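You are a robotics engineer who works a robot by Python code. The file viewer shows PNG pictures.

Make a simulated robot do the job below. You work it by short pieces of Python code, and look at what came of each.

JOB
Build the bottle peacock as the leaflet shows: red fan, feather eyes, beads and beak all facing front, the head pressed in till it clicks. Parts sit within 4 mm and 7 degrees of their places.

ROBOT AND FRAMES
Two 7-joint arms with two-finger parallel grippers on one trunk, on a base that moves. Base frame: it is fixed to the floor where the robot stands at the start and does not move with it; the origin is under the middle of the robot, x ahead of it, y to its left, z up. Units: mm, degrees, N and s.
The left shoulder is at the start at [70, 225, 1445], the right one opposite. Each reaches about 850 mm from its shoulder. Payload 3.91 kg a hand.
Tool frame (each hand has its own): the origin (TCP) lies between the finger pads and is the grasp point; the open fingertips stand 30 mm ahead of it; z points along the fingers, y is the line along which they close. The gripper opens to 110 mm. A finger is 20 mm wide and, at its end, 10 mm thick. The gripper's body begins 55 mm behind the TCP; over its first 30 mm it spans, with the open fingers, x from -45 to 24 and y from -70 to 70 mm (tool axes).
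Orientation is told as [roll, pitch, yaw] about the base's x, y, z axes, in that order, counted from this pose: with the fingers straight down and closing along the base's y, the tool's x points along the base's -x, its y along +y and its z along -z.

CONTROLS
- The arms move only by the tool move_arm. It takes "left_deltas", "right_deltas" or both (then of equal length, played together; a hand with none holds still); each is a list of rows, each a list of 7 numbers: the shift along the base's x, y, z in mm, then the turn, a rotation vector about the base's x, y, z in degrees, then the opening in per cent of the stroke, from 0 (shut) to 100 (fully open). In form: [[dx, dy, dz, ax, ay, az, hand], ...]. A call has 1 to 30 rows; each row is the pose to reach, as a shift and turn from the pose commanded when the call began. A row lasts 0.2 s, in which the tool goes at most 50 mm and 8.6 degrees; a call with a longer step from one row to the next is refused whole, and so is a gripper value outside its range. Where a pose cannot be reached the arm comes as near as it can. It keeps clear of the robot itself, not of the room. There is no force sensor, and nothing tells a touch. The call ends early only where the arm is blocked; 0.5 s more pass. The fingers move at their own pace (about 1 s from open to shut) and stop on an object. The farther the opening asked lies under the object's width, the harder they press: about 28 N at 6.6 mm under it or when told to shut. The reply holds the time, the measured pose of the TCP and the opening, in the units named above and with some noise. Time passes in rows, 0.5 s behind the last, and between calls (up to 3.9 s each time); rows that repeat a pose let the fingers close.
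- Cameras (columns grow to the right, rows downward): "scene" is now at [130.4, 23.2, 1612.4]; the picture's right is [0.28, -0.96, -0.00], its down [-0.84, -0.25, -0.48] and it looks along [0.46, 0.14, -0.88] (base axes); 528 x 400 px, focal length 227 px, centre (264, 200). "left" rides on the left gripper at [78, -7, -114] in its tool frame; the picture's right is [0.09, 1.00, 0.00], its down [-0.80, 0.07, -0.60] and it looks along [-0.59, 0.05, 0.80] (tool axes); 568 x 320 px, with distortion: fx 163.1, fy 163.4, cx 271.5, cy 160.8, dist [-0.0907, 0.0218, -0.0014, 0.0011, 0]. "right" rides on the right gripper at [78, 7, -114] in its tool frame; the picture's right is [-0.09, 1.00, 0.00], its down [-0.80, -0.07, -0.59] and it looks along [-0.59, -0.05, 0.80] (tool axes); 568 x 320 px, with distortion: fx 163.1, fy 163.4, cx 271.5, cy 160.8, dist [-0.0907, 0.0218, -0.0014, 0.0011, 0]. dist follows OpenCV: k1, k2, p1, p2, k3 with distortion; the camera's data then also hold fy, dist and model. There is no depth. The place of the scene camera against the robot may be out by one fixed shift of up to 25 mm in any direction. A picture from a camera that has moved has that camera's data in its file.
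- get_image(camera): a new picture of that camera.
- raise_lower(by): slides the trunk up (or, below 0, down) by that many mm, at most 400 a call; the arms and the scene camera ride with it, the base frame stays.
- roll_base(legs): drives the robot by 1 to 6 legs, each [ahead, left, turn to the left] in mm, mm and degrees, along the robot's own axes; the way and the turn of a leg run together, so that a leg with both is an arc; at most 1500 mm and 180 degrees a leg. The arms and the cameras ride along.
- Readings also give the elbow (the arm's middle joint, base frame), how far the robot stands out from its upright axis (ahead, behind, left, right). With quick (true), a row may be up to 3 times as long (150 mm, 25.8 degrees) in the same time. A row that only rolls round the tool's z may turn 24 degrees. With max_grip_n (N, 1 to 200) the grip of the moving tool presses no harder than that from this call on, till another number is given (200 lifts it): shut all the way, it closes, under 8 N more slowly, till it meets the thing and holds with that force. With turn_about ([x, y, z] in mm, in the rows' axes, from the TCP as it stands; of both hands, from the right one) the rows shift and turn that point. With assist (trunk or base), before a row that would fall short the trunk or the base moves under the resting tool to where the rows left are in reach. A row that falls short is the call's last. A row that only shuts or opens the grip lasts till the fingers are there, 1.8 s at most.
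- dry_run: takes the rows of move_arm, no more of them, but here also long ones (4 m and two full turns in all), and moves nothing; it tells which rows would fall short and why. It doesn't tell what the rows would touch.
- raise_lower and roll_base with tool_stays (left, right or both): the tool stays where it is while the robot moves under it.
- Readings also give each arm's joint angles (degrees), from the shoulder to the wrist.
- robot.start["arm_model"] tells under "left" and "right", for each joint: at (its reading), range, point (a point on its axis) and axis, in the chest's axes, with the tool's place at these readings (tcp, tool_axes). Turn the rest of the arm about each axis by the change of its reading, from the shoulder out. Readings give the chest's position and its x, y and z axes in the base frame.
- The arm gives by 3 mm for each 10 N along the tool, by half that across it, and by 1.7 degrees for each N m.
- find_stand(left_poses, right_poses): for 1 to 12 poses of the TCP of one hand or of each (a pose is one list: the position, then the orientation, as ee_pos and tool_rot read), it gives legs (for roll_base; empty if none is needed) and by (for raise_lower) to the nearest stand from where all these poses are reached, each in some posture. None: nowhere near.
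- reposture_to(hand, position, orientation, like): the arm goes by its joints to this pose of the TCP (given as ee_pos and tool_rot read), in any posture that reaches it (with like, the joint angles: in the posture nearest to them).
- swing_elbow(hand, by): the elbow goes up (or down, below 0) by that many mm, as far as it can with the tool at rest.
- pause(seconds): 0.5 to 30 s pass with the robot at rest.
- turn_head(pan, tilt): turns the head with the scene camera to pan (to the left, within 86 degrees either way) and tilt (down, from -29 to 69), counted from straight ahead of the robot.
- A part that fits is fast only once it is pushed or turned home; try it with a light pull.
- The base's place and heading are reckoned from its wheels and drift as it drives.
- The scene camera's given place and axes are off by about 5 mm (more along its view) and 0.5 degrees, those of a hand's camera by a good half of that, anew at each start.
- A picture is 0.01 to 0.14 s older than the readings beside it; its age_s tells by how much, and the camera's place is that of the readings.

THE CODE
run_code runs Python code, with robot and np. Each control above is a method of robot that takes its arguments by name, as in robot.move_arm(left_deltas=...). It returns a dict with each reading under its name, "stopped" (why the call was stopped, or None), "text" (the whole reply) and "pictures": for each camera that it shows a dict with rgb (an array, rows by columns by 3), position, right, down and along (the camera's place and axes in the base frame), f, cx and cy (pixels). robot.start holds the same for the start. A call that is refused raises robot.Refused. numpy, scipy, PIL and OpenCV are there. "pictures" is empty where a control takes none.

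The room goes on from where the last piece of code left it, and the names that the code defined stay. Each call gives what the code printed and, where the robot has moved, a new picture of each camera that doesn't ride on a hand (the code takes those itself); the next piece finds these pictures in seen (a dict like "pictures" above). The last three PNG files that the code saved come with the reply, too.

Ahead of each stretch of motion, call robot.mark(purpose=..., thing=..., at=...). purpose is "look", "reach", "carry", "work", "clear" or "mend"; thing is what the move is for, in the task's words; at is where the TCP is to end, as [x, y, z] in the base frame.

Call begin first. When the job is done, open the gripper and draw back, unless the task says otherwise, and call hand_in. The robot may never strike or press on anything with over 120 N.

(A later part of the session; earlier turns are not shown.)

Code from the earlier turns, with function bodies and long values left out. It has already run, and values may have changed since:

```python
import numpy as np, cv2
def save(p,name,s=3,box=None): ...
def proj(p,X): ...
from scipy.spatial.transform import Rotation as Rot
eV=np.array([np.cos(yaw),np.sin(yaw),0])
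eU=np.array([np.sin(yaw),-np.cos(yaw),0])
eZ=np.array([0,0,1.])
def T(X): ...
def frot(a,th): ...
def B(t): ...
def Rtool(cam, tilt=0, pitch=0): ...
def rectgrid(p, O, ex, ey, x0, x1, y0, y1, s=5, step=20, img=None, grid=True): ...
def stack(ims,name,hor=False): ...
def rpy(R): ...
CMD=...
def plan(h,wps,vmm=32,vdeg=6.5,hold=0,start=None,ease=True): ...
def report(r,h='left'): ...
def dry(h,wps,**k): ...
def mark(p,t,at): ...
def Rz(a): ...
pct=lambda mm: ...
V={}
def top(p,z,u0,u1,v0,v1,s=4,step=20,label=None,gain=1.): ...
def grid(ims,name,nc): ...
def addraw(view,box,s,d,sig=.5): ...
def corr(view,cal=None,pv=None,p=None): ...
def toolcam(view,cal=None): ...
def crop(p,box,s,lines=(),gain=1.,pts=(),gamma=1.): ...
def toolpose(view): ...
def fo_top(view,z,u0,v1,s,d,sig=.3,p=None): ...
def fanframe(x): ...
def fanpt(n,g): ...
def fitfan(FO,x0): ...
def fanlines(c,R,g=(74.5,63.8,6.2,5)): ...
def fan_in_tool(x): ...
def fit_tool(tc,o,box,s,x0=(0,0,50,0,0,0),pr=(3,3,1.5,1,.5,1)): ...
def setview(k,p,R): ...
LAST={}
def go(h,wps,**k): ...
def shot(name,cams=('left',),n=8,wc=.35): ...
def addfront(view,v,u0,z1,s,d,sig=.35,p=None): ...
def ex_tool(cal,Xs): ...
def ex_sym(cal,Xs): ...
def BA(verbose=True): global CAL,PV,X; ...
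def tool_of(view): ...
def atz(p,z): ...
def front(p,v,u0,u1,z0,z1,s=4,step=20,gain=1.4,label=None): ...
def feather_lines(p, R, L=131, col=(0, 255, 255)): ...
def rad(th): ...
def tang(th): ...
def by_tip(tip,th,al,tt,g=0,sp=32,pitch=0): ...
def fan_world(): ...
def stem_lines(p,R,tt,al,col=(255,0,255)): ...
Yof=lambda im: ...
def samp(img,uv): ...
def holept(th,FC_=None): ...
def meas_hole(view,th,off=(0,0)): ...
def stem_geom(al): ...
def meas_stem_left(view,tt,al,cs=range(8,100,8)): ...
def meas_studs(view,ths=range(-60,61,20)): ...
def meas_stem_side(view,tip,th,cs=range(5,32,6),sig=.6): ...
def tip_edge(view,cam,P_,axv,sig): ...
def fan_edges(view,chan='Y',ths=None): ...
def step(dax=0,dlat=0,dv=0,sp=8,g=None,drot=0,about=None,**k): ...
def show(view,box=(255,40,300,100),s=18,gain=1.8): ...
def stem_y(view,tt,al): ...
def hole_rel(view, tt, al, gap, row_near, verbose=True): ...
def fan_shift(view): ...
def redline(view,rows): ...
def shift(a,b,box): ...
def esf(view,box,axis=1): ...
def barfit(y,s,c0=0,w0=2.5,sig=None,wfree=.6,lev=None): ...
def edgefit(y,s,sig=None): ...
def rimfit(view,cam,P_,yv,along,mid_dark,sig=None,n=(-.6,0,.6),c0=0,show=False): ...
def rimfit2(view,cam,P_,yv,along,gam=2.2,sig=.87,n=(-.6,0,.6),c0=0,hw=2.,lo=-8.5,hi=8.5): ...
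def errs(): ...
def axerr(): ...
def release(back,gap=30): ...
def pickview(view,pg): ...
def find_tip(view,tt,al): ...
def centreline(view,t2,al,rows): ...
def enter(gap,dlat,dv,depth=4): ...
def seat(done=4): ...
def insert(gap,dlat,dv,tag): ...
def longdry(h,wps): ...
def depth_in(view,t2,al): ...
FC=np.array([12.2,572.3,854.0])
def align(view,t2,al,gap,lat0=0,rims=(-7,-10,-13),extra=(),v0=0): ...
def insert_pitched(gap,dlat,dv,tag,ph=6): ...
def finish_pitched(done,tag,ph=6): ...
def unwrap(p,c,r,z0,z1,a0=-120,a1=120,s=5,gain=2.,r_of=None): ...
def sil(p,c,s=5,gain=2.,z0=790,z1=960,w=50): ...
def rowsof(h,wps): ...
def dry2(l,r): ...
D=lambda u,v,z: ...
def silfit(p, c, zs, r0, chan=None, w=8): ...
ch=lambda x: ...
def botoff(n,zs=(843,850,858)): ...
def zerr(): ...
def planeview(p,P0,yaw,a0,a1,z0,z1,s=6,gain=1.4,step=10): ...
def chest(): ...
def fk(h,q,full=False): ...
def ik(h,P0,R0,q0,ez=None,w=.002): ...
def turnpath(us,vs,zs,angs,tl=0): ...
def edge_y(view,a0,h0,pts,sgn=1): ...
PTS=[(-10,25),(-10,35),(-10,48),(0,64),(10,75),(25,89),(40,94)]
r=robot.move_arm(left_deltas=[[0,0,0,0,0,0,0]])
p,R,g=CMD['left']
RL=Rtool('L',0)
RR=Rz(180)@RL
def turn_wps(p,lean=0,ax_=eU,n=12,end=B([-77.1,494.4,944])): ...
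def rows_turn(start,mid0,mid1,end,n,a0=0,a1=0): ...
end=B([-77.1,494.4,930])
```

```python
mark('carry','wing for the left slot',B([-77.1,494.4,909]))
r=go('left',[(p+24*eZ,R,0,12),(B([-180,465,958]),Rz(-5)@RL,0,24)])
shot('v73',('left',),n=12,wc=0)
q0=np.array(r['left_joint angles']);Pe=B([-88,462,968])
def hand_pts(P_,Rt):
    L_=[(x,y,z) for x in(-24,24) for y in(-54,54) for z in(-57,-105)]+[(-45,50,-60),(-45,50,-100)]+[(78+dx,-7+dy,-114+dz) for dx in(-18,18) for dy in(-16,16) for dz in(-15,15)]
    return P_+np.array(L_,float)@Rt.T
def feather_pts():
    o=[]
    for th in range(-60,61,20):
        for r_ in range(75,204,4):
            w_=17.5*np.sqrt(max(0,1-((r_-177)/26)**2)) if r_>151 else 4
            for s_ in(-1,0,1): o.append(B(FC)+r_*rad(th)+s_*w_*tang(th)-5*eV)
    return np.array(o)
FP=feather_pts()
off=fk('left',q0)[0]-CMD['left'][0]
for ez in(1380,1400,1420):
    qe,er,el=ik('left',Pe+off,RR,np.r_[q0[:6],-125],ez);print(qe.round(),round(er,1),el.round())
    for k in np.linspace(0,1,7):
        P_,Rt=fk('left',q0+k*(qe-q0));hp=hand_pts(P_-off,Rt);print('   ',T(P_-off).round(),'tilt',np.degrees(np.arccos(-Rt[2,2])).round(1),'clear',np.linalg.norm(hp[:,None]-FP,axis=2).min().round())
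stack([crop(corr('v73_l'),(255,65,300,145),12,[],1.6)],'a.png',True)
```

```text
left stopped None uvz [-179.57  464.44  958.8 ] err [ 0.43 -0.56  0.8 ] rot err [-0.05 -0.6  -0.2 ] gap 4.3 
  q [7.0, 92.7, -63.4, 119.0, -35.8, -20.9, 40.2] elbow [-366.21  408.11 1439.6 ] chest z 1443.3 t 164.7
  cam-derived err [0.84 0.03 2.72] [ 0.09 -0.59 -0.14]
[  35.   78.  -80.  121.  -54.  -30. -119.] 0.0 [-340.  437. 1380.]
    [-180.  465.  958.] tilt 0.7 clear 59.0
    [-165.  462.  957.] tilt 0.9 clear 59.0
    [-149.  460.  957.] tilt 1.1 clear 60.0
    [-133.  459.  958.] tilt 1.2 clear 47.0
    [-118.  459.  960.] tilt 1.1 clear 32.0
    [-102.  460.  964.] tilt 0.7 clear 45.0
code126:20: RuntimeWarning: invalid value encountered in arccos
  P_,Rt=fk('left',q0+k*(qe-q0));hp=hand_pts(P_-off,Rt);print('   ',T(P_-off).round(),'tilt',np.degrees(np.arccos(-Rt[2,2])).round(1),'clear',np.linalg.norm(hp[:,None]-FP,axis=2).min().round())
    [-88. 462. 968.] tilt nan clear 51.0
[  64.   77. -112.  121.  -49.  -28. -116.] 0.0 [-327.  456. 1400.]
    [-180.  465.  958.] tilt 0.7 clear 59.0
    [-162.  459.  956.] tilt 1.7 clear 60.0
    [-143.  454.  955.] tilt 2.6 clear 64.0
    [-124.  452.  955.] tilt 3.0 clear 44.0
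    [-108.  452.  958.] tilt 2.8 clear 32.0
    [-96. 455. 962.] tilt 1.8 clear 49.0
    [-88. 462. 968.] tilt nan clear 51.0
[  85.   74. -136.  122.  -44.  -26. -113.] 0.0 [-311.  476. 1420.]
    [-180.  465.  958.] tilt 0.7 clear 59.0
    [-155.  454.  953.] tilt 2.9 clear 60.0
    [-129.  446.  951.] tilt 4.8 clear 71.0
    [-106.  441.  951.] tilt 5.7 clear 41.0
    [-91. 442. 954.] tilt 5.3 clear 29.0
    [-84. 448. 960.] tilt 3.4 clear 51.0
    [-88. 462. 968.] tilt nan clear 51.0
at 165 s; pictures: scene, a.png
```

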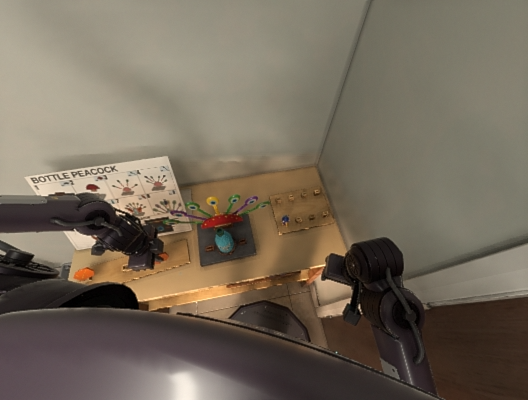

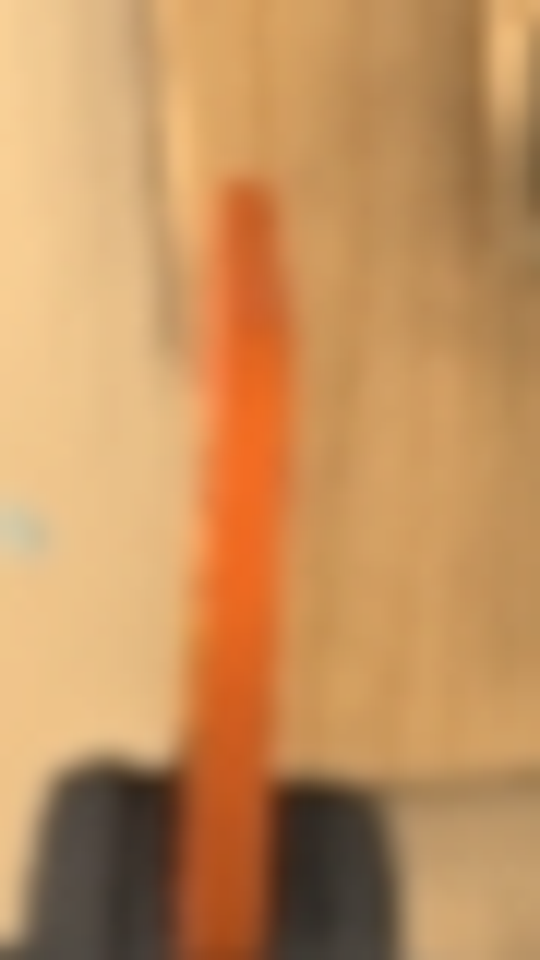

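```python
qe,er,el=ik('left',Pe+off,RR,np.r_[q0[:6],-125],1388);print(qe.round(),rpy(RR))
r=robot.reposture_to(hand='left',position=[float(x) for x in Pe],orientation=[float(x) for x in rpy(RR)],like=[float(x) for x in qe]);LAST['r']=r;CMD['left']=[Pe,RR,0];report(r);print(r['stopped'])
shot('v74',('left','right'),n=12,wc=0)
save(V['v74_l'],'a.png',3)
stack([front(corr('v74_r'),462-2.3,-140,0,830,990,6,10)],'b.png')
```

```text
[  47.   78.  -93.  121.  -52.  -29. -118.] [  0.    0.  104.1]
left stopped None uvz [-88.16 463.03 968.  ] err [-0.16  1.03  0.  ] rot err [-0.2 -0.   0.2] gap 4.3 
  q [45.1, 78.7, -91.5, 120.9, -52.1, -28.8, -118.5] elbow [-334.82  440.74 1389.6 ] chest z 1443.1 t 168.4
None
  cam-derived err [ 0.13 -0.36  0.93] [-0.38  0.06  0.19]
at 168 s; pictures: scene, a.png, b.png
```

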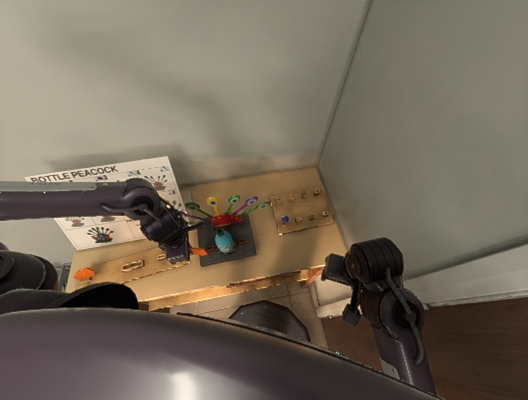

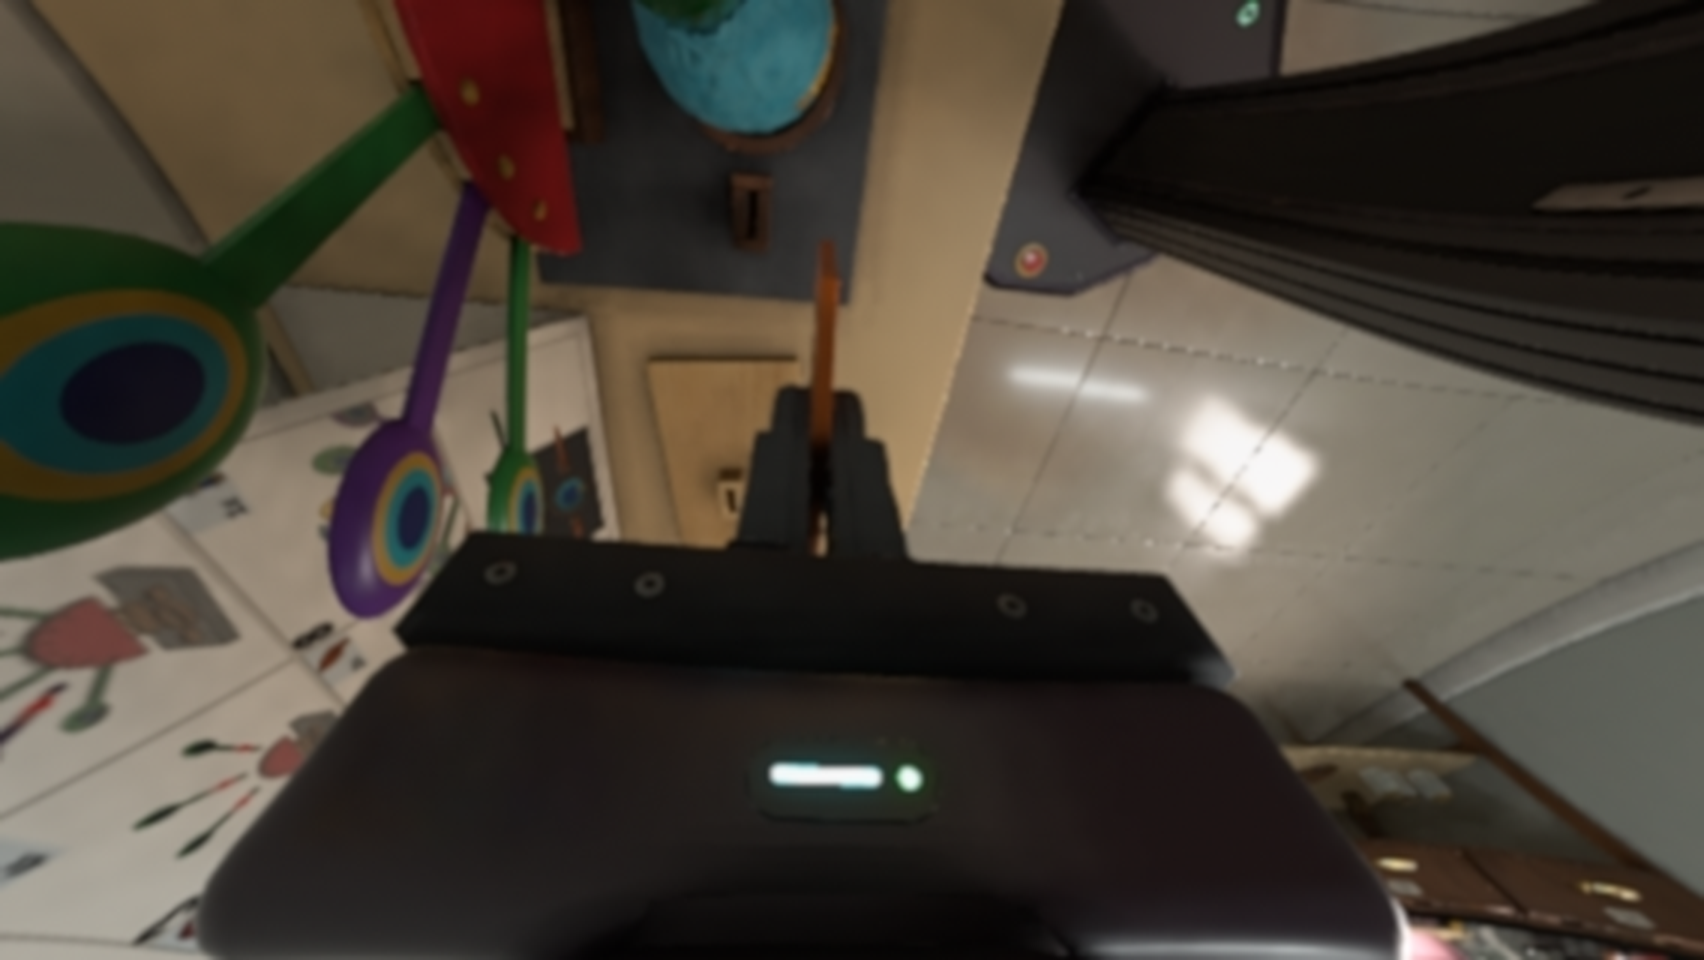

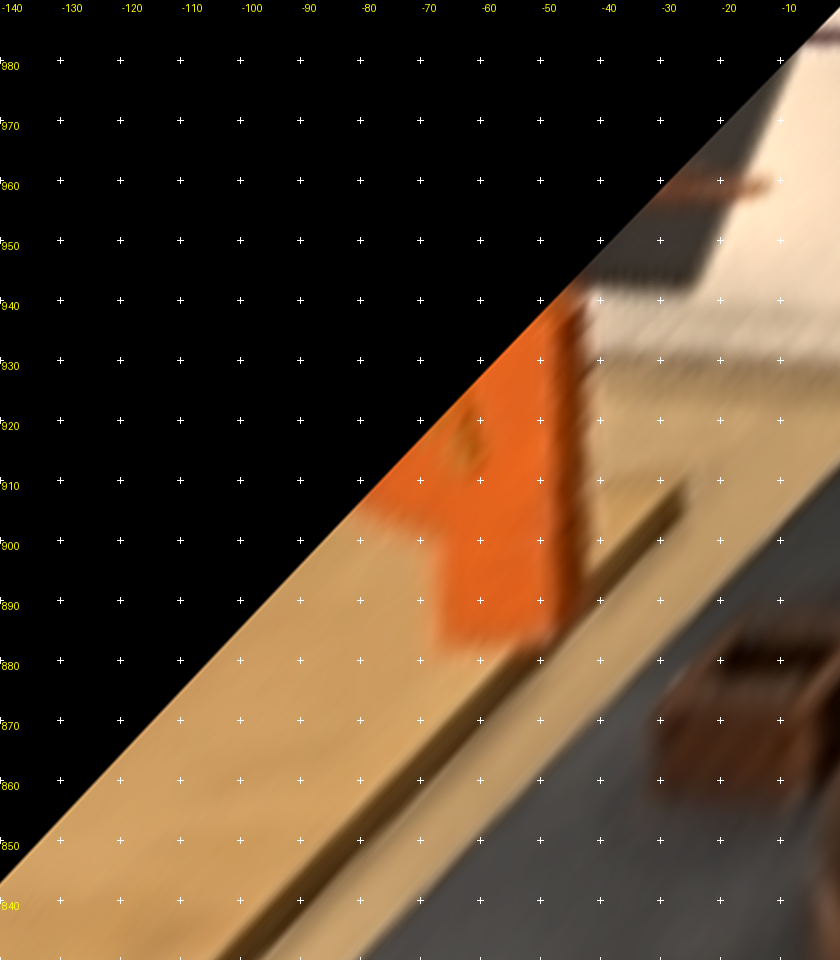

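```python
stack([top(corr('v74_l'),840.5,-70,-22,478,512,16,5,gain=2.5),crop(corr('v74_l'),(265,70,290,115),12,[],2.2)],'a.png',True)
def tab_corner(view,hz=86.5,y0=0,ch=lambda x:x[...,0]-x[...,2]):
    tc=toolcam(view);I=ch(V[view]['rgb'].astype(float));P_=np.array([41.,y0,hz]);s=np.arange(-4,4.01,.25)
    for it in range(3):
        y=np.mean([samp(I,proj(tc,P_+s[:,None]*[1,0,0]+[0,k,0])) for k in(-.8,0,.8)],0);x=edgefit(y,s,1.4);P_[0]+=np.clip(x[0],-3,3)
    s=np.arange(-6,6.01,.25);ys=[]
    for dx in(2.5,4,5.5):
        y=samp(I,proj(tc,P_+s[:,None]*[0,1,0]+[-dx,0,0]));lo=y[:5].mean();hi=y[-5:].mean();sg=1 if y[len(y)//2]>lo else -1;y=sg*y;lo*=sg;hi*=sg;i=y.argmax();m=y[i];l=np.interp((lo+m)/2,y[:i+1],s[:i+1]);r_=np.interp((hi+m)/2,y[i:][::-1],s[i:][::-1]);ys.append([(l+r_)/2+y0,r_-l])
    print(view,'corner x',P_[0].round(2),x[1:].round(),'y,w',np.round(ys,2).tolist());return P_
for v in['v73_l','v74_l']:
    tab_corner(v);tab_corner(v,ch=lambda x:Yof(x));tab_corner(v,ch=lambda x:x[...,1])
```

```text
v73_l corner x 42.32 [101.  73.] y,w [[-0.24, 5.93], [-0.24, 6.4], [-0.14, 6.67]]
v73_l corner x 42.46 [ 76. 105.] y,w [[0.3, 5.32], [0.51, 5.3], [0.72, 5.38]]
v73_l corner x 42.45 [61. 99.] y,w [[0.25, 5.41], [0.43, 5.48], [0.61, 5.65]]
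v74_l corner x 42.46 [53.  3.] y,w [[0.3, 5.63], [0.39, 5.83], [0.5, 6.05]]
v74_l corner x 42.56 [50. 54.] y,w [[1.05, 3.31], [1.59, 2.9], [1.61, 3.01]]
v74_l corner x 42.54 [41. 54.] y,w [[0.71, 4.38], [0.98, 4.5], [1.07, 4.38]]
at 168 s; pictures: a.png
```

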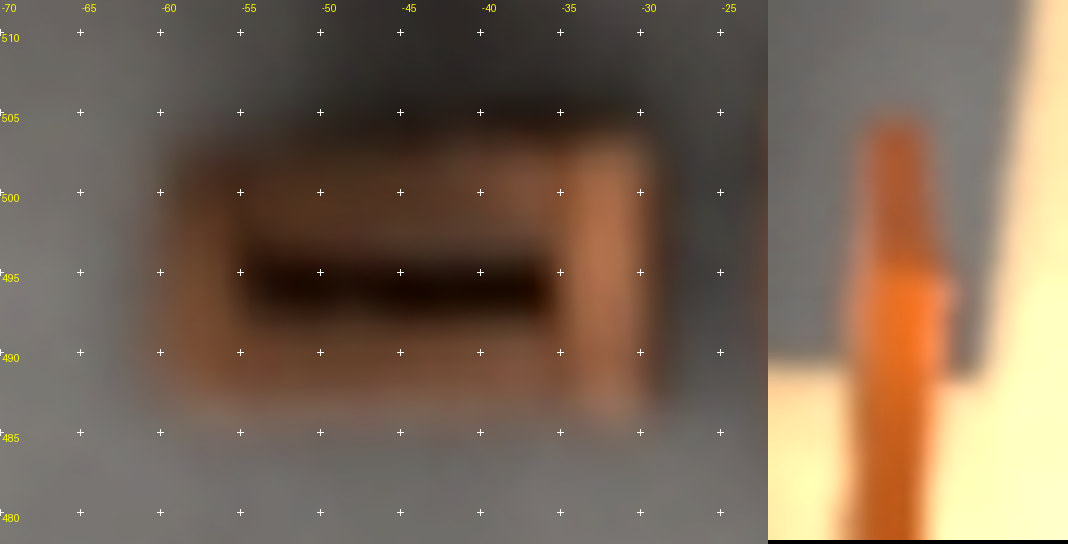

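```python
wps=[(B([-81,488,947]),RR,0,18),(B([-78.8,494.5,932.5]),RR,0,9)];dry('left',wps);go('left',wps)
shot('v75',('left','right'),n=16,wc=0)
stack([top(corr('v75_l'),840.5,-70,-22,478,512,16,5,gain=2.5),front(corr('v75_r'),494.3-2.3,-75,-20,825,875,14,5,gain=1.8)],'a.png',True)
stack([crop(corr('v75_l'),(260,62,292,112),18,[],2.2)],'b.png',True)
```

```text
5 rows: every row is in reach
left stopped None uvz [-78.25 495.9  933.1 ] err [0.55 1.4  0.6 ] rot err [ 0.  -0.1  0.2] gap 4.3 
  q [44.2, 72.2, -91.2, 110.2, -49.5, -26.6, -122.6] elbow [-318.33  457.53 1362.8 ] chest z 1442.9 t 169.8
  cam-derived err [0.29 0.28 1.86] [-0.04 -0.03  0.17]
at 170 s; pictures: scene, a.png, b.png
```

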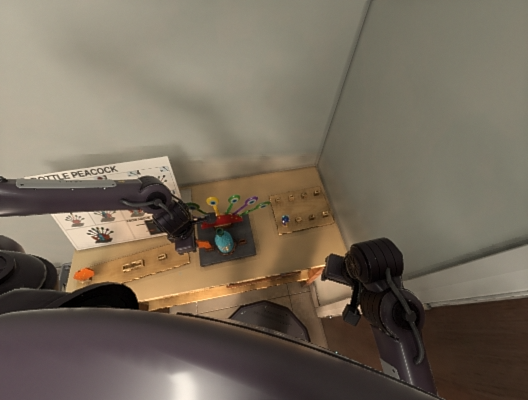

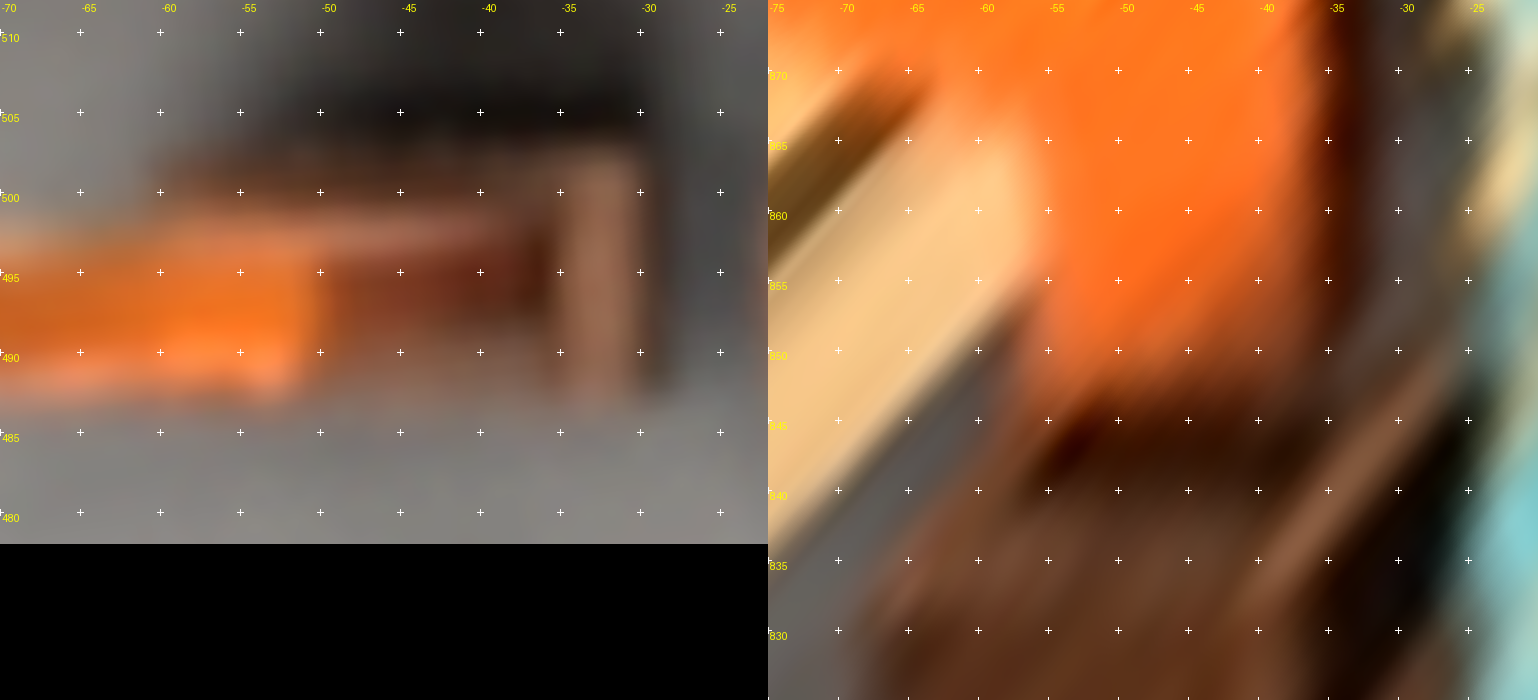

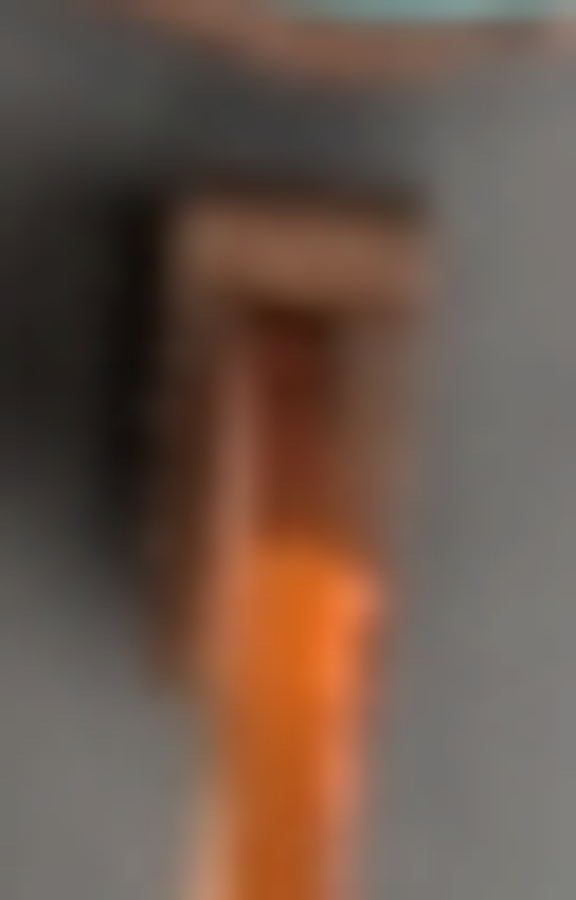

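```python
def toolview(view,zt,x0,x1,y0,y1,s=16,gain=2.5):
    tc=toolcam(view);return rectgrid(tc,np.array([0,0,zt]),np.array([0,1.,0]),np.array([1.,0,0]),y0,y1,x0,x1,s,2,img=np.clip(tc['rgb']*gain,0,255).astype(np.uint8))
def slot_meas(view,ztop=840.5,xin=43):
    tc=toolcam(view);p,R=V[view]['tool'];zt=p[2]-ztop;rgb=V[view]['rgb'].astype(float);Y=Yof(rgb);RB=rgb[...,0]-rgb[...,2]
    s=np.arange(-5,9.1,.5);y=np.mean([samp(Y,proj(tc,np.array([xin,k,zt])+s[:,None]*[1,0,0])) for k in(-1,0,1)],0);print('zt',zt.round(1),'along x',dict(zip((s+xin).tolist(),y.round().astype(int).tolist())))
    s2=np.arange(-3,3.1,.25);x=xin
    for it in range(3):
        y=np.mean([samp(Y,proj(tc,np.array([x,k,zt])+s2[:,None]*[1,0,0])) for k in(-1,0,1)],0);f=edgefit(y,s2,1.1);x+=np.clip(f[0],-1.5,1.5)
    print('inner end x',x.round(2),f[1:].round())
    s=np.arange(-13,13.1,1)
    for dx in(2.5,-1.2):
        for nm,I in(('Y',Y),('RB',RB)):
            y=np.mean([samp(I,proj(tc,np.array([x+dx+k,0,zt])+s[:,None]*[0,1,0])) for k in(-.5,0,.5)],0);print(dx,nm,y.round().astype(int))
    return x,zt
x,zt=slot_meas('v75_l')
p74,R74=V['v74_l']['tool'];p75,R75=V['v75_l']['tool']
stack([toolview('v75_l',zt,25,55,-14,14,24),rectgrid(corr('v74_l'),p75+R75@np.array([0,0,zt]),R75[:,1],R75[:,0],-14,14,18,55,24,2,img=np.clip(V['v74_l']['rgb']*2.5,0,255).astype(np.uint8))],'a.png',True)
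```

```text
zt 92.9 along x {38.0: 26, 38.5: 25, 39.0: 25, 39.5: 24, 40.0: 23, 40.5: 22, 41.0: 20, 41.5: 18, 42.0: 19, 42.5: 22, 43.0: 29, 43.5: 35, 44.0: 40, 44.5: 43, 45.0: 45, 45.5: 46, 46.0: 46, 46.5: 44, 47.0: 41, 47.5: 37, 48.0: 32, 48.5: 28, 49.0: 24, 49.5: 23, 50.0: 23, 50.5: 25, 51.0: 27, 51.5: 28, 52.0: 29}
inner end x 43.42 [19. 47.]
2.5 Y [16 14 12  9  8 13 25 35 42 43 43 44 45 46 46 46 46 46 45 44 45 47 48 49 49 50 52]
2.5 RB [ 3  3  3  3  5  8 14 19 23 26 27 28 28 28 28 28 28 28 27 26 23 20 15  8  5  2  3]
-1.2 Y [15 14 12  9  8 11 19 27 29 29 27 25 21 20 21 22 24 28 32 35 37 41 45 48 49 50 52]
-1.2 RB [ 3  3  3  3  3  6 12 16 19 20 21 23 24 24 24 24 23 22 22 22 21 18 13  9  6  3  3]
at 170 s; pictures: a.png
```

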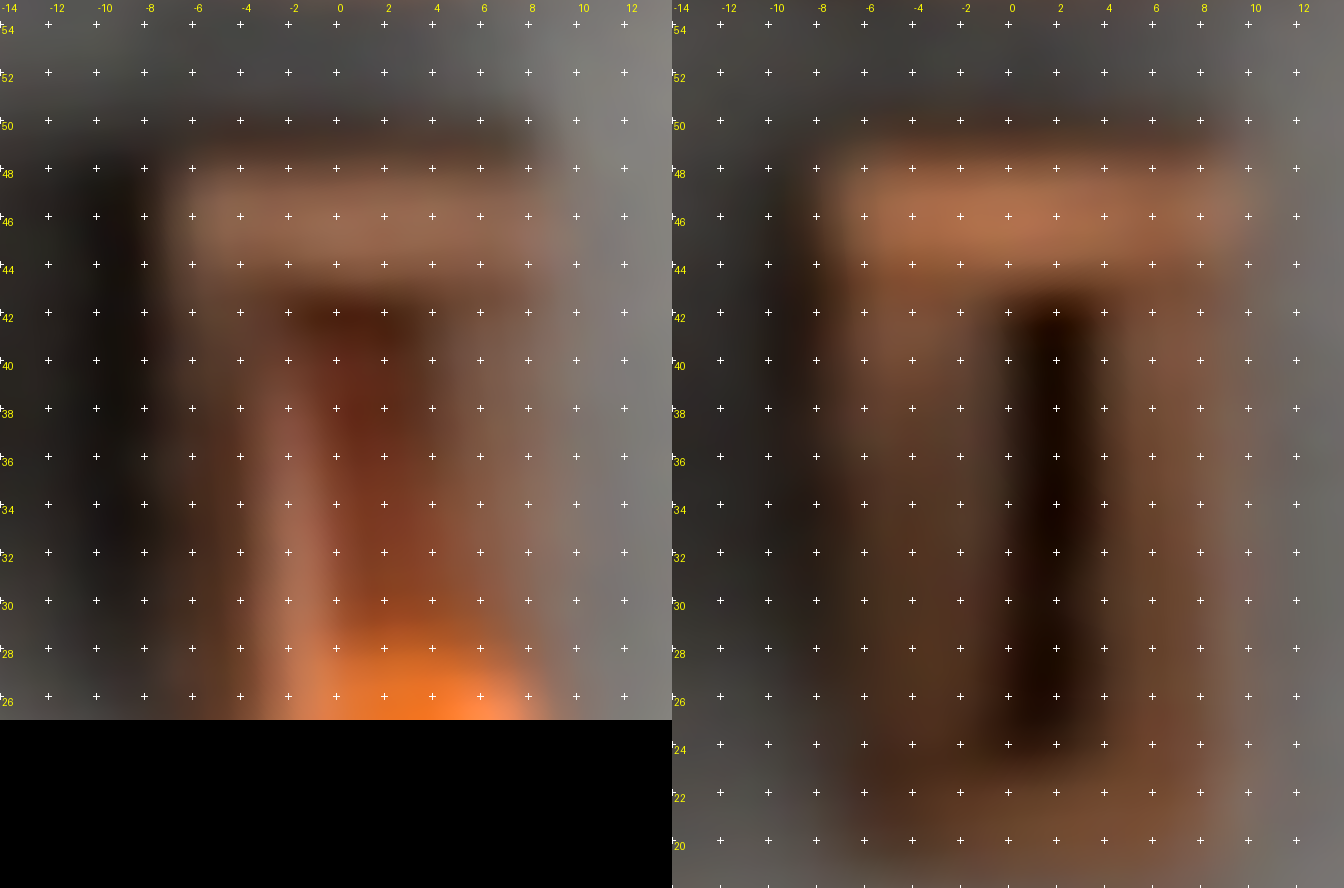

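```python
p,R,g=CMD['left'];go('left',[(p+D(.35,-1.1,-3.5),R,0,2)],ease=False);shot('v76',('left','right'),n=16,wc=0)
x,zt=slot_meas('v76_l')
stack([toolview('v76_l',zt,25,55,-14,14,24),front(corr('v76_r'),494.3-2.3,-75,-20,825,875,14,5,gain=1.8)],'a.png',True)
```

```text
left stopped None uvz [-77.86 493.74 930.2 ] err [0.59 0.34 1.2 ] rot err [ 0.  -0.1  0.2] gap 4.3 
  q [43.8, 71.9, -91.4, 109.9, -48.9, -26.9, -122.8] elbow [-313.6   455.42 1361.  ] chest z 1442.9 t 170.5
  cam-derived err [0.03 0.52 0.38] [ 0.08 -0.08  0.08]
zt 89.5 along x {38.0: 24, 38.5: 24, 39.0: 23, 39.5: 22, 40.0: 22, 40.5: 20, 41.0: 19, 41.5: 18, 42.0: 18, 42.5: 21, 43.0: 26, 43.5: 31, 44.0: 36, 44.5: 39, 45.0: 41, 45.5: 41, 46.0: 41, 46.5: 40, 47.0: 38, 47.5: 34, 48.0: 29, 48.5: 25, 49.0: 23, 49.5: 23, 50.0: 24, 50.5: 26, 51.0: 28, 51.5: 29, 52.0: 30}
inner end x 43.44 [18. 42.]
2.5 Y [12  9  7  9 17 27 34 37 37 38 39 40 40 41 42 42 42 41 41 43 46 47 47 47 49 50 51]
2.5 RB [ 2  2  3  7 12 17 21 23 24 25 25 25 25 24 24 24 23 22 21 18 15 10  5  3  3  3  2]
-1.2 Y [13 10  8  8 13 22 25 26 25 23 19 18 19 20 20 23 28 32 35 38 43 45 46 47 48 50 51]
-1.2 RB [ 3  3  3  6 10 14 18 20 20 20 20 22 23 23 24 24 23 22 20 17 13  8  5  3  2  3  3]
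at 171 s; pictures: scene, a.png
```

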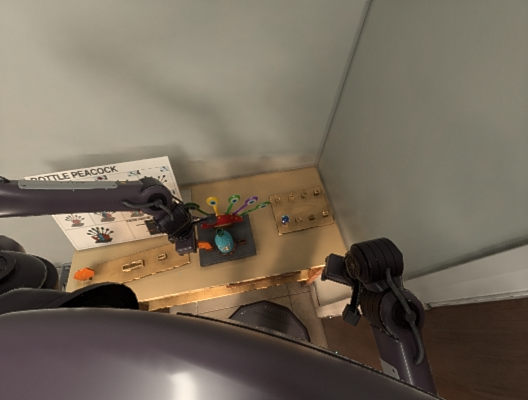

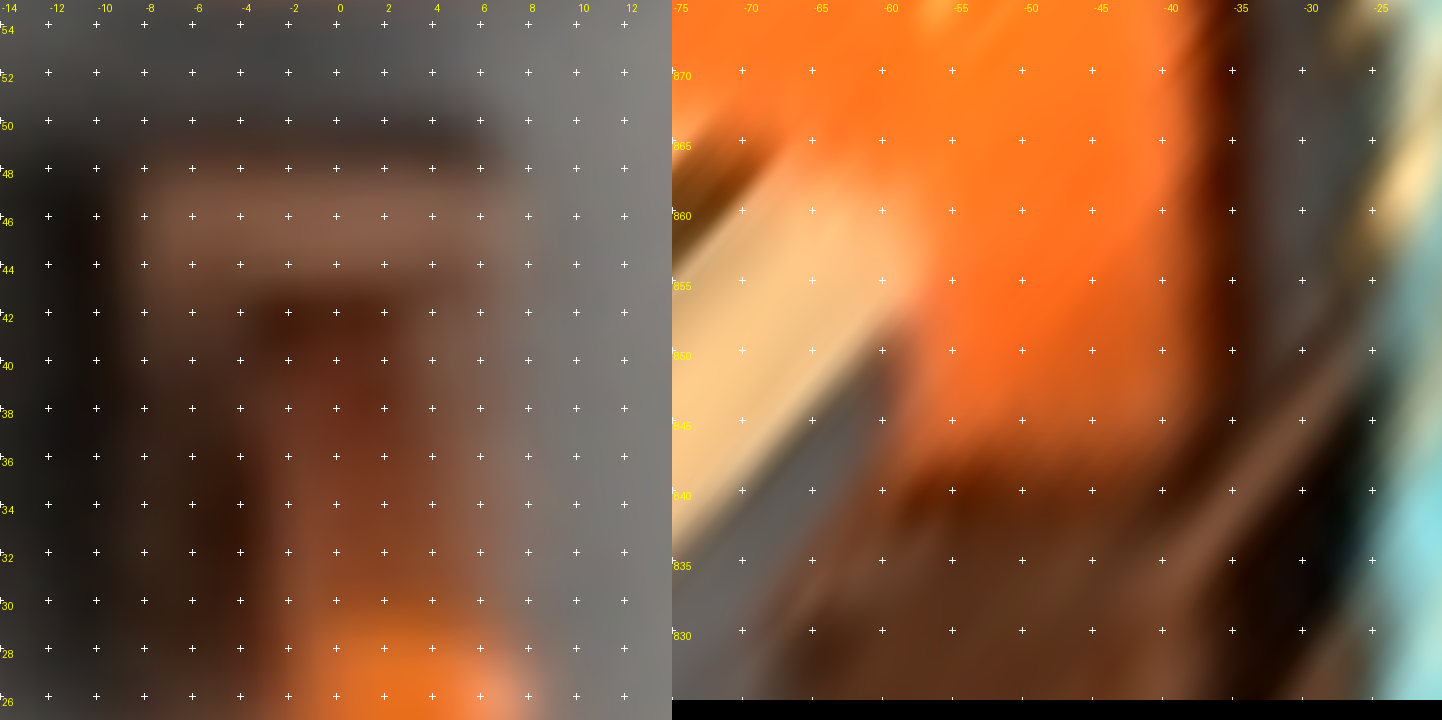

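```python
p,R,g=CMD['left'];p=p+D(.3,.55,0)
go('left',[(p-1*eZ,R,0,1.5),(p-7.5*eZ,R,0,2.5)],ease=False);e=zerr();shot('v77',('left','right'),n=12,wc=0)
x,zt=slot_meas('v77_l')
stack([toolview('v77_l',zt,25,55,-14,14,24),front(corr('v77_r'),494.3-2.3,-75,-20,825,875,14,5,gain=1.8)],'a.png',True)
```

```text
left stopped None uvz [-78.44 493.89 922.4 ] err [-0.29 -0.06  0.9 ] rot err [-0.1 -0.1  0.2] gap 4.3 
  q [43.3, 71.0, -91.7, 108.4, -47.9, -26.7, -123.6] elbow [-311.59  454.81 1357.7 ] chest z 1442.9 t 171.6
  err [-0.1  0.3  0.8]
  cam-derived err [0.23 1.03 0.72] [-0.17 -0.07  0.13]
zt 81.9 along x {38.0: 26, 38.5: 25, 39.0: 24, 39.5: 22, 40.0: 21, 40.5: 20, 41.0: 18, 41.5: 17, 42.0: 18, 42.5: 21, 43.0: 27, 43.5: 33, 44.0: 39, 44.5: 43, 45.0: 45, 45.5: 46, 46.0: 46, 46.5: 45, 47.0: 42, 47.5: 38, 48.0: 32, 48.5: 26, 49.0: 22, 49.5: 20, 50.0: 21, 50.5: 24, 51.0: 27, 51.5: 29, 52.0: 31}
inner end x 43.42 [17. 47.]
2.5 Y [14 12  9  7  9 20 31 38 40 41 42 43 44 46 47 48 49 48 47 48 50 51 50 48 49 50 51]
2.5 RB [ 3  3  3  5  8 14 20 24 26 28 28 28 28 27 27 27 27 26 26 26 23 18 11  6  3  2  2]
-1.2 Y [13 11  9  6  7 14 22 26 27 27 25 22 20 20 20 20 22 29 35 39 42 45 47 47 48 50 51]
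-1.2 RB [ 3  3  2  4  7 10 16 20 23 23 24 25 27 28 27 25 23 22 22 21 19 15 10  6  3  2  3]
at 172 s; pictures: scene, a.png
```

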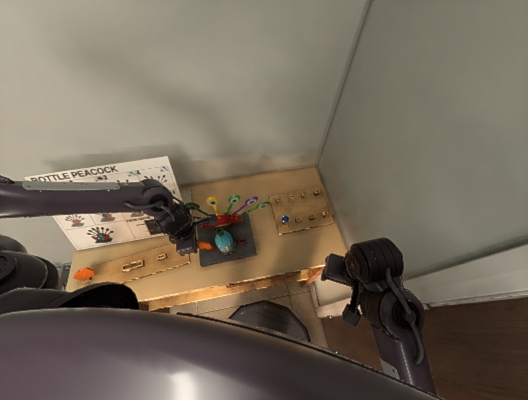

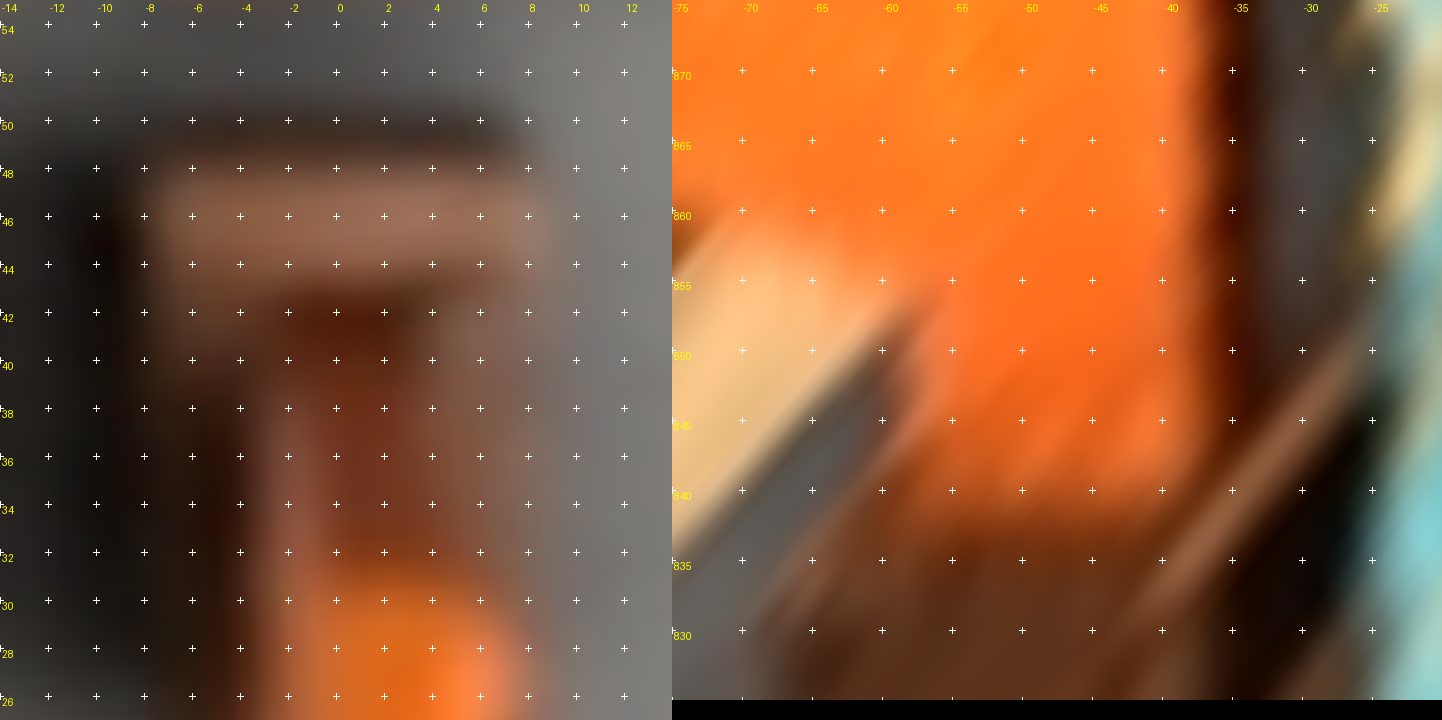

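```python
p,R,g=CMD['left'];p=p.copy();p[2]=905
go('left',[(p,R,0,4.5)],ease=False);e=zerr();shot('v78',('left','right'),n=12,wc=0)
stack([crop(corr('v77_l'),(255,62,300,145),9,[],2.2),crop(corr('v78_l'),(255,62,300,145),9,[],2.2),front(corr('v78_r'),494.3-2.3,-100,-20,815,900,9,5,gain=1.8)],'a.png',True)
```

```text
left stopped None uvz [-78.3  494.88 910.1 ] err [-0.15  0.93  5.1 ] rot err [ 0.1 -0.2  0.2] gap 4.3 
  q [42.3, 69.6, -92.1, 106.1, -46.0, -26.7, -124.9] elbow [-308.17  457.77 1351.9 ] chest z 1443.6 t 172.7
  err [-0.3  0.9  4.9]
  cam-derived err [-0.66  0.69  4.54] [ 0.04 -0.26  0.23]
at 173 s; pictures: scene, a.png
```

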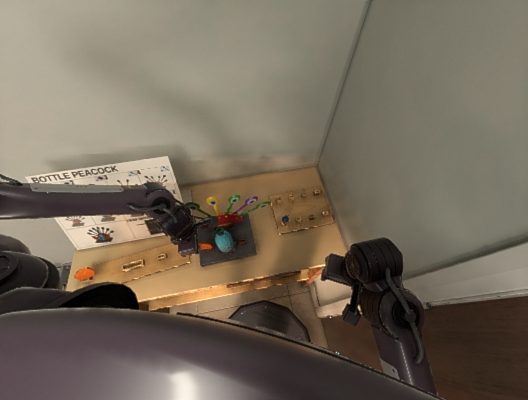

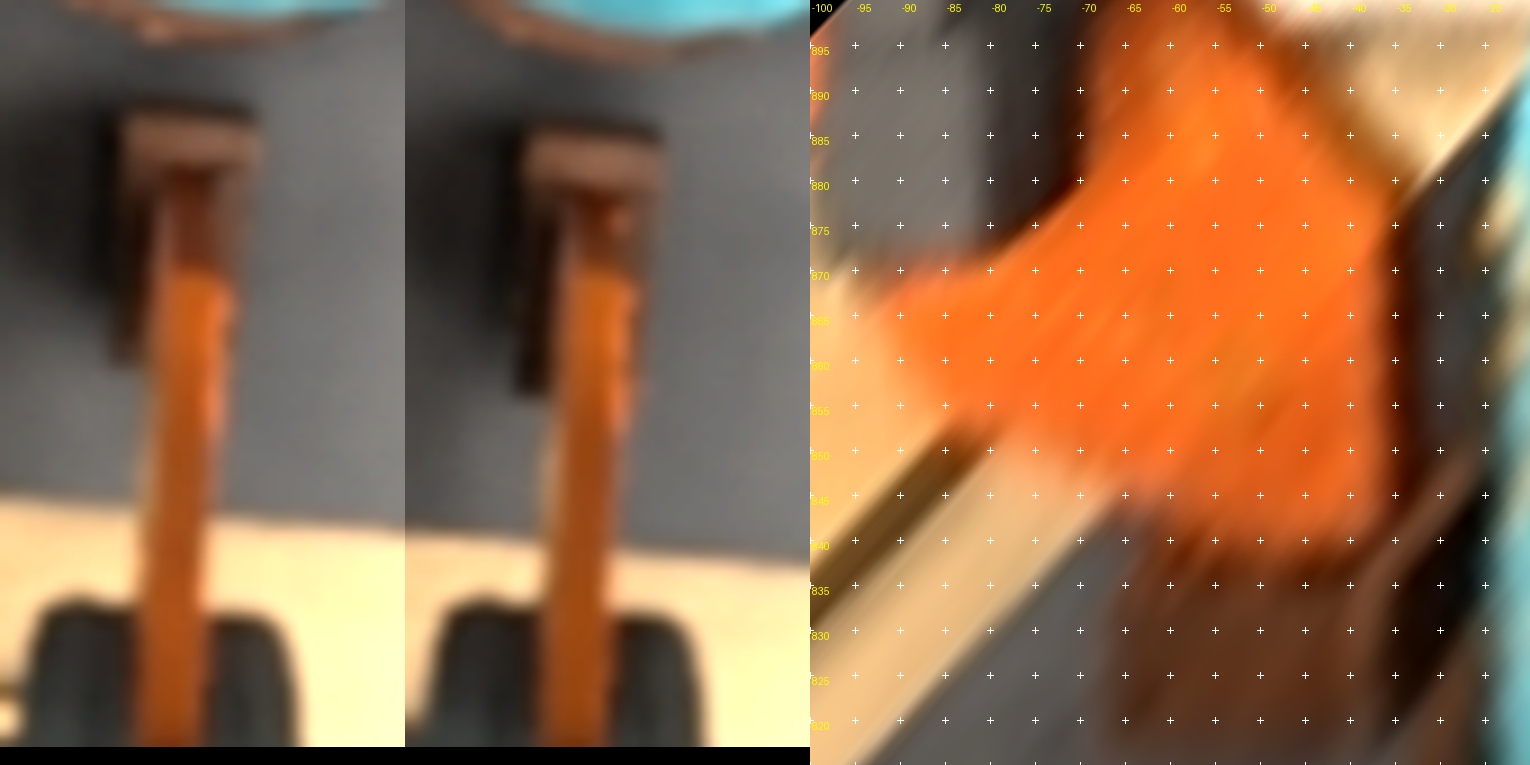

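```python
p,R,g=CMD['left'];mark('clear','left wing',p+55*eZ)
rows,e_=plan('left',[(p+D(0,0,4.2),R,0,10)],ease=False);rows.append(rows[-1][:6]+[pct(24)]);e_[2]=pct(24)
r=robot.move_arm(left_deltas=rows);CMD['left']=e_;LAST['r']=r;report(r)
p,R,g=CMD['left'];Rp=Rz(5)@RL;pw=B([-438.3,485.4,895.3])
def back_wps(n=8):
    s=np.linspace(0,1,n+1)[1:];a=T(p+52*eZ);b=T(pw+54*eZ)
    return [(p+52*eZ,R,pct(26),24)]+[(B([a[0]+(b[0]-a[0])*np.sin(k*np.pi/2)**1.2,a[1]+(b[1]-a[1])*k-22*np.sin(np.pi*k**.6),a[2]+(b[2]-a[2])*k+18*np.sin(np.pi*k**.7)]),Rz(180+185*k)@RL,pct(26+6*k),40) for k in s]
wps=back_wps();rows,e_=plan('left',wps,vdeg=8.2)
cl=[np.linalg.norm(hand_pts(p+np.array(x[:3]),Rot.from_rotvec(np.radians(x[3:6])).as_matrix()@R)[:,None]-FP,axis=2).min().round() for x in rows];print(len(rows),cl)
dry('left',wps,vdeg=8.2)
shot('v79',('left','right'),n=8,wc=0)
stack([crop(corr('v79_l'),(255,62,300,145),9,[],2.2),front(corr('v79_r'),494.3-2.3,-100,-20,815,900,9,5,gain=1.8)],'a.png',True)
```

```text
left stopped None uvz [-77.47 494.47 908.5 ] err [ 0.68  0.52 -0.7 ] rot err [ 0.  -0.2  0.1] gap 24.3 
  q [42.2, 69.7, -92.1, 106.3, -45.9, -26.7, -124.9] elbow [-308.82  458.86 1353.  ] chest z 1443.9 t 173.7
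26 [np.float64(20.0), np.float64(20.0), np.float64(21.0), np.float64(27.0), np.float64(34.0), np.float64(40.0), np.float64(51.0), np.float64(66.0), np.float64(73.0), np.float64(86.0), np.float64(109.0), np.float64(127.0), np.float64(132.0), np.float64(141.0), np.float64(154.0), np.float64(169.0), np.float64(185.0), np.float64(193.0), np.float64(201.0), np.float64(206.0), np.float64(212.0), np.float64(219.0), np.float64(225.0), np.float64(232.0), np.float64(239.0), np.float64(242.0)]
26 rows: left hand would fall short: row 25, 26 (row 25: joint 1, 7 at its end (1 is at the shoulder); short by 3.0 mm and 135.0 degrees; another posture of the arm reaches the last pose; with assist the robot looks for a place from which the rows are in reach)
  cam-derived err [-0.51 -0.12  0.44] [ 0.   -0.26  0.06]
at 174 s; pictures: scene, a.png
```

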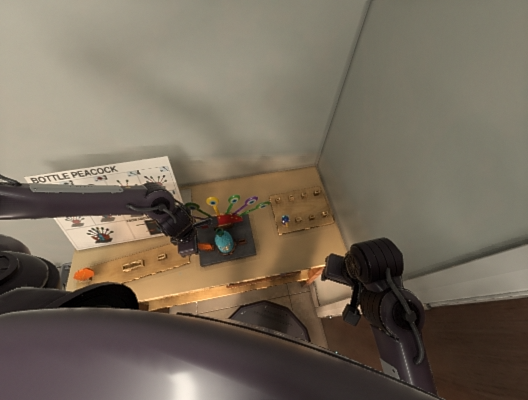

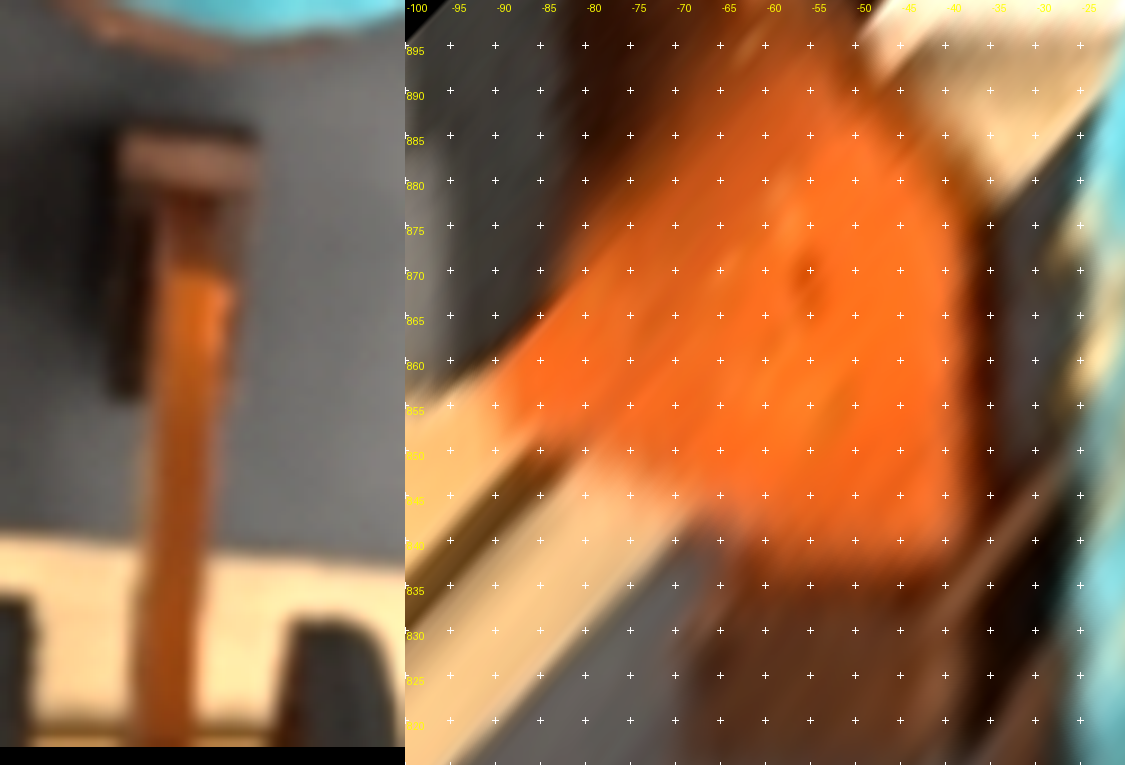

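```python
def unwrap_rows(rows):
    prev=np.zeros(3);out=[]
    for x in rows:
        v=np.array(x[3:6]);n=np.linalg.norm(v)
        if n>1e-6:
            alt=v*(1-360/n)
            if np.linalg.norm(alt-prev)<np.linalg.norm(v-prev): v=alt
        prev=v;out.append(x[:3]+[round(float(k),3) for k in v]+[x[6]])
    return out
wps=back_wps()+[(pw,Rp,pct(26),18)];rows,e_=plan('left',wps,vdeg=8.4);rows=unwrap_rows(rows);print(len(rows),np.abs(np.diff(np.array(rows)[:,5])).max())
print(robot.dry_run(left_deltas=rows[:30])['text'][:300])
```

```text
29 8.158000000000015
every row is in reach
at 174 s; pictures: scene
```

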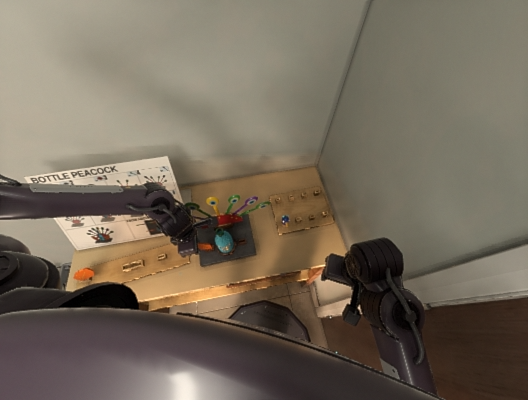

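```python
def back_wps(n=8):
    s=np.linspace(0,1,n+1)[1:];a=T(p+53*eZ);b=T(pw+60*eZ)
    return [(p+53*eZ,R,pct(26),24)]+[(B([a[0]+(b[0]-a[0])*np.sin(k*np.pi/2)**1.2,a[1]+(b[1]-a[1])*k-22*np.sin(np.pi*k**.6),a[2]+(b[2]-a[2])*k+18*np.sin(np.pi*k**.7)]),Rz(180+185*k)@RL,pct(26+8*k),40) for k in s]
wps=back_wps()+[(pw,Rp,pct(26),19)];rows,e_=plan('left',wps,vdeg=8.4);rows=unwrap_rows(rows);print(len(rows),np.abs(np.diff(np.array(rows)[:,5])).max())
t=robot.dry_run(left_deltas=rows[:30])['text'][:300];print(t)
if len(rows)<=30 and t.startswith('every'):
    mark('reach','wing for the right slot',pw);r=robot.move_arm(left_deltas=rows);CMD['left']=e_;LAST['r']=r;report(r)
    shot('v80',('left','right'),n=12,wc=0);print(edge_y('v80_l',31,87,PTS[:5]))
    stack([crop(corr('v71_l'),(235,30,320,200),5,[],1.8),crop(corr('v80_l'),(235,30,320,200),5,[],1.8),top(corr('v80_l'),824,-510,-420,448,523,8,10,gain=1.8)],'a.png',True)
```

```text
29 8.217000000000013
every row is in reach
left stopped None uvz [-438.09  484.83  895.5 ] err [ 0.21 -0.57  0.2 ] rot err [0.  0.  0.1] gap 25.5 
  q [44.5, 92.0, -124.8, 78.9, -9.9, 12.3, 30.7] elbow [-371.24  397.1  1432.5 ] chest z 1442.0 t 180.6
  cam-derived err [ 0.68 -0.47  1.21] [ 0.14  0.02 -0.06]
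[[-10.    25.     0.13   6.52]
 [-10.    35.     0.05   6.98]
 [-10.    48.    -0.07   6.86]
 [  0.    64.     0.04   5.9 ]
 [ 10.    75.     0.02   5.65]]
at 181 s; pictures: scene, a.png
```

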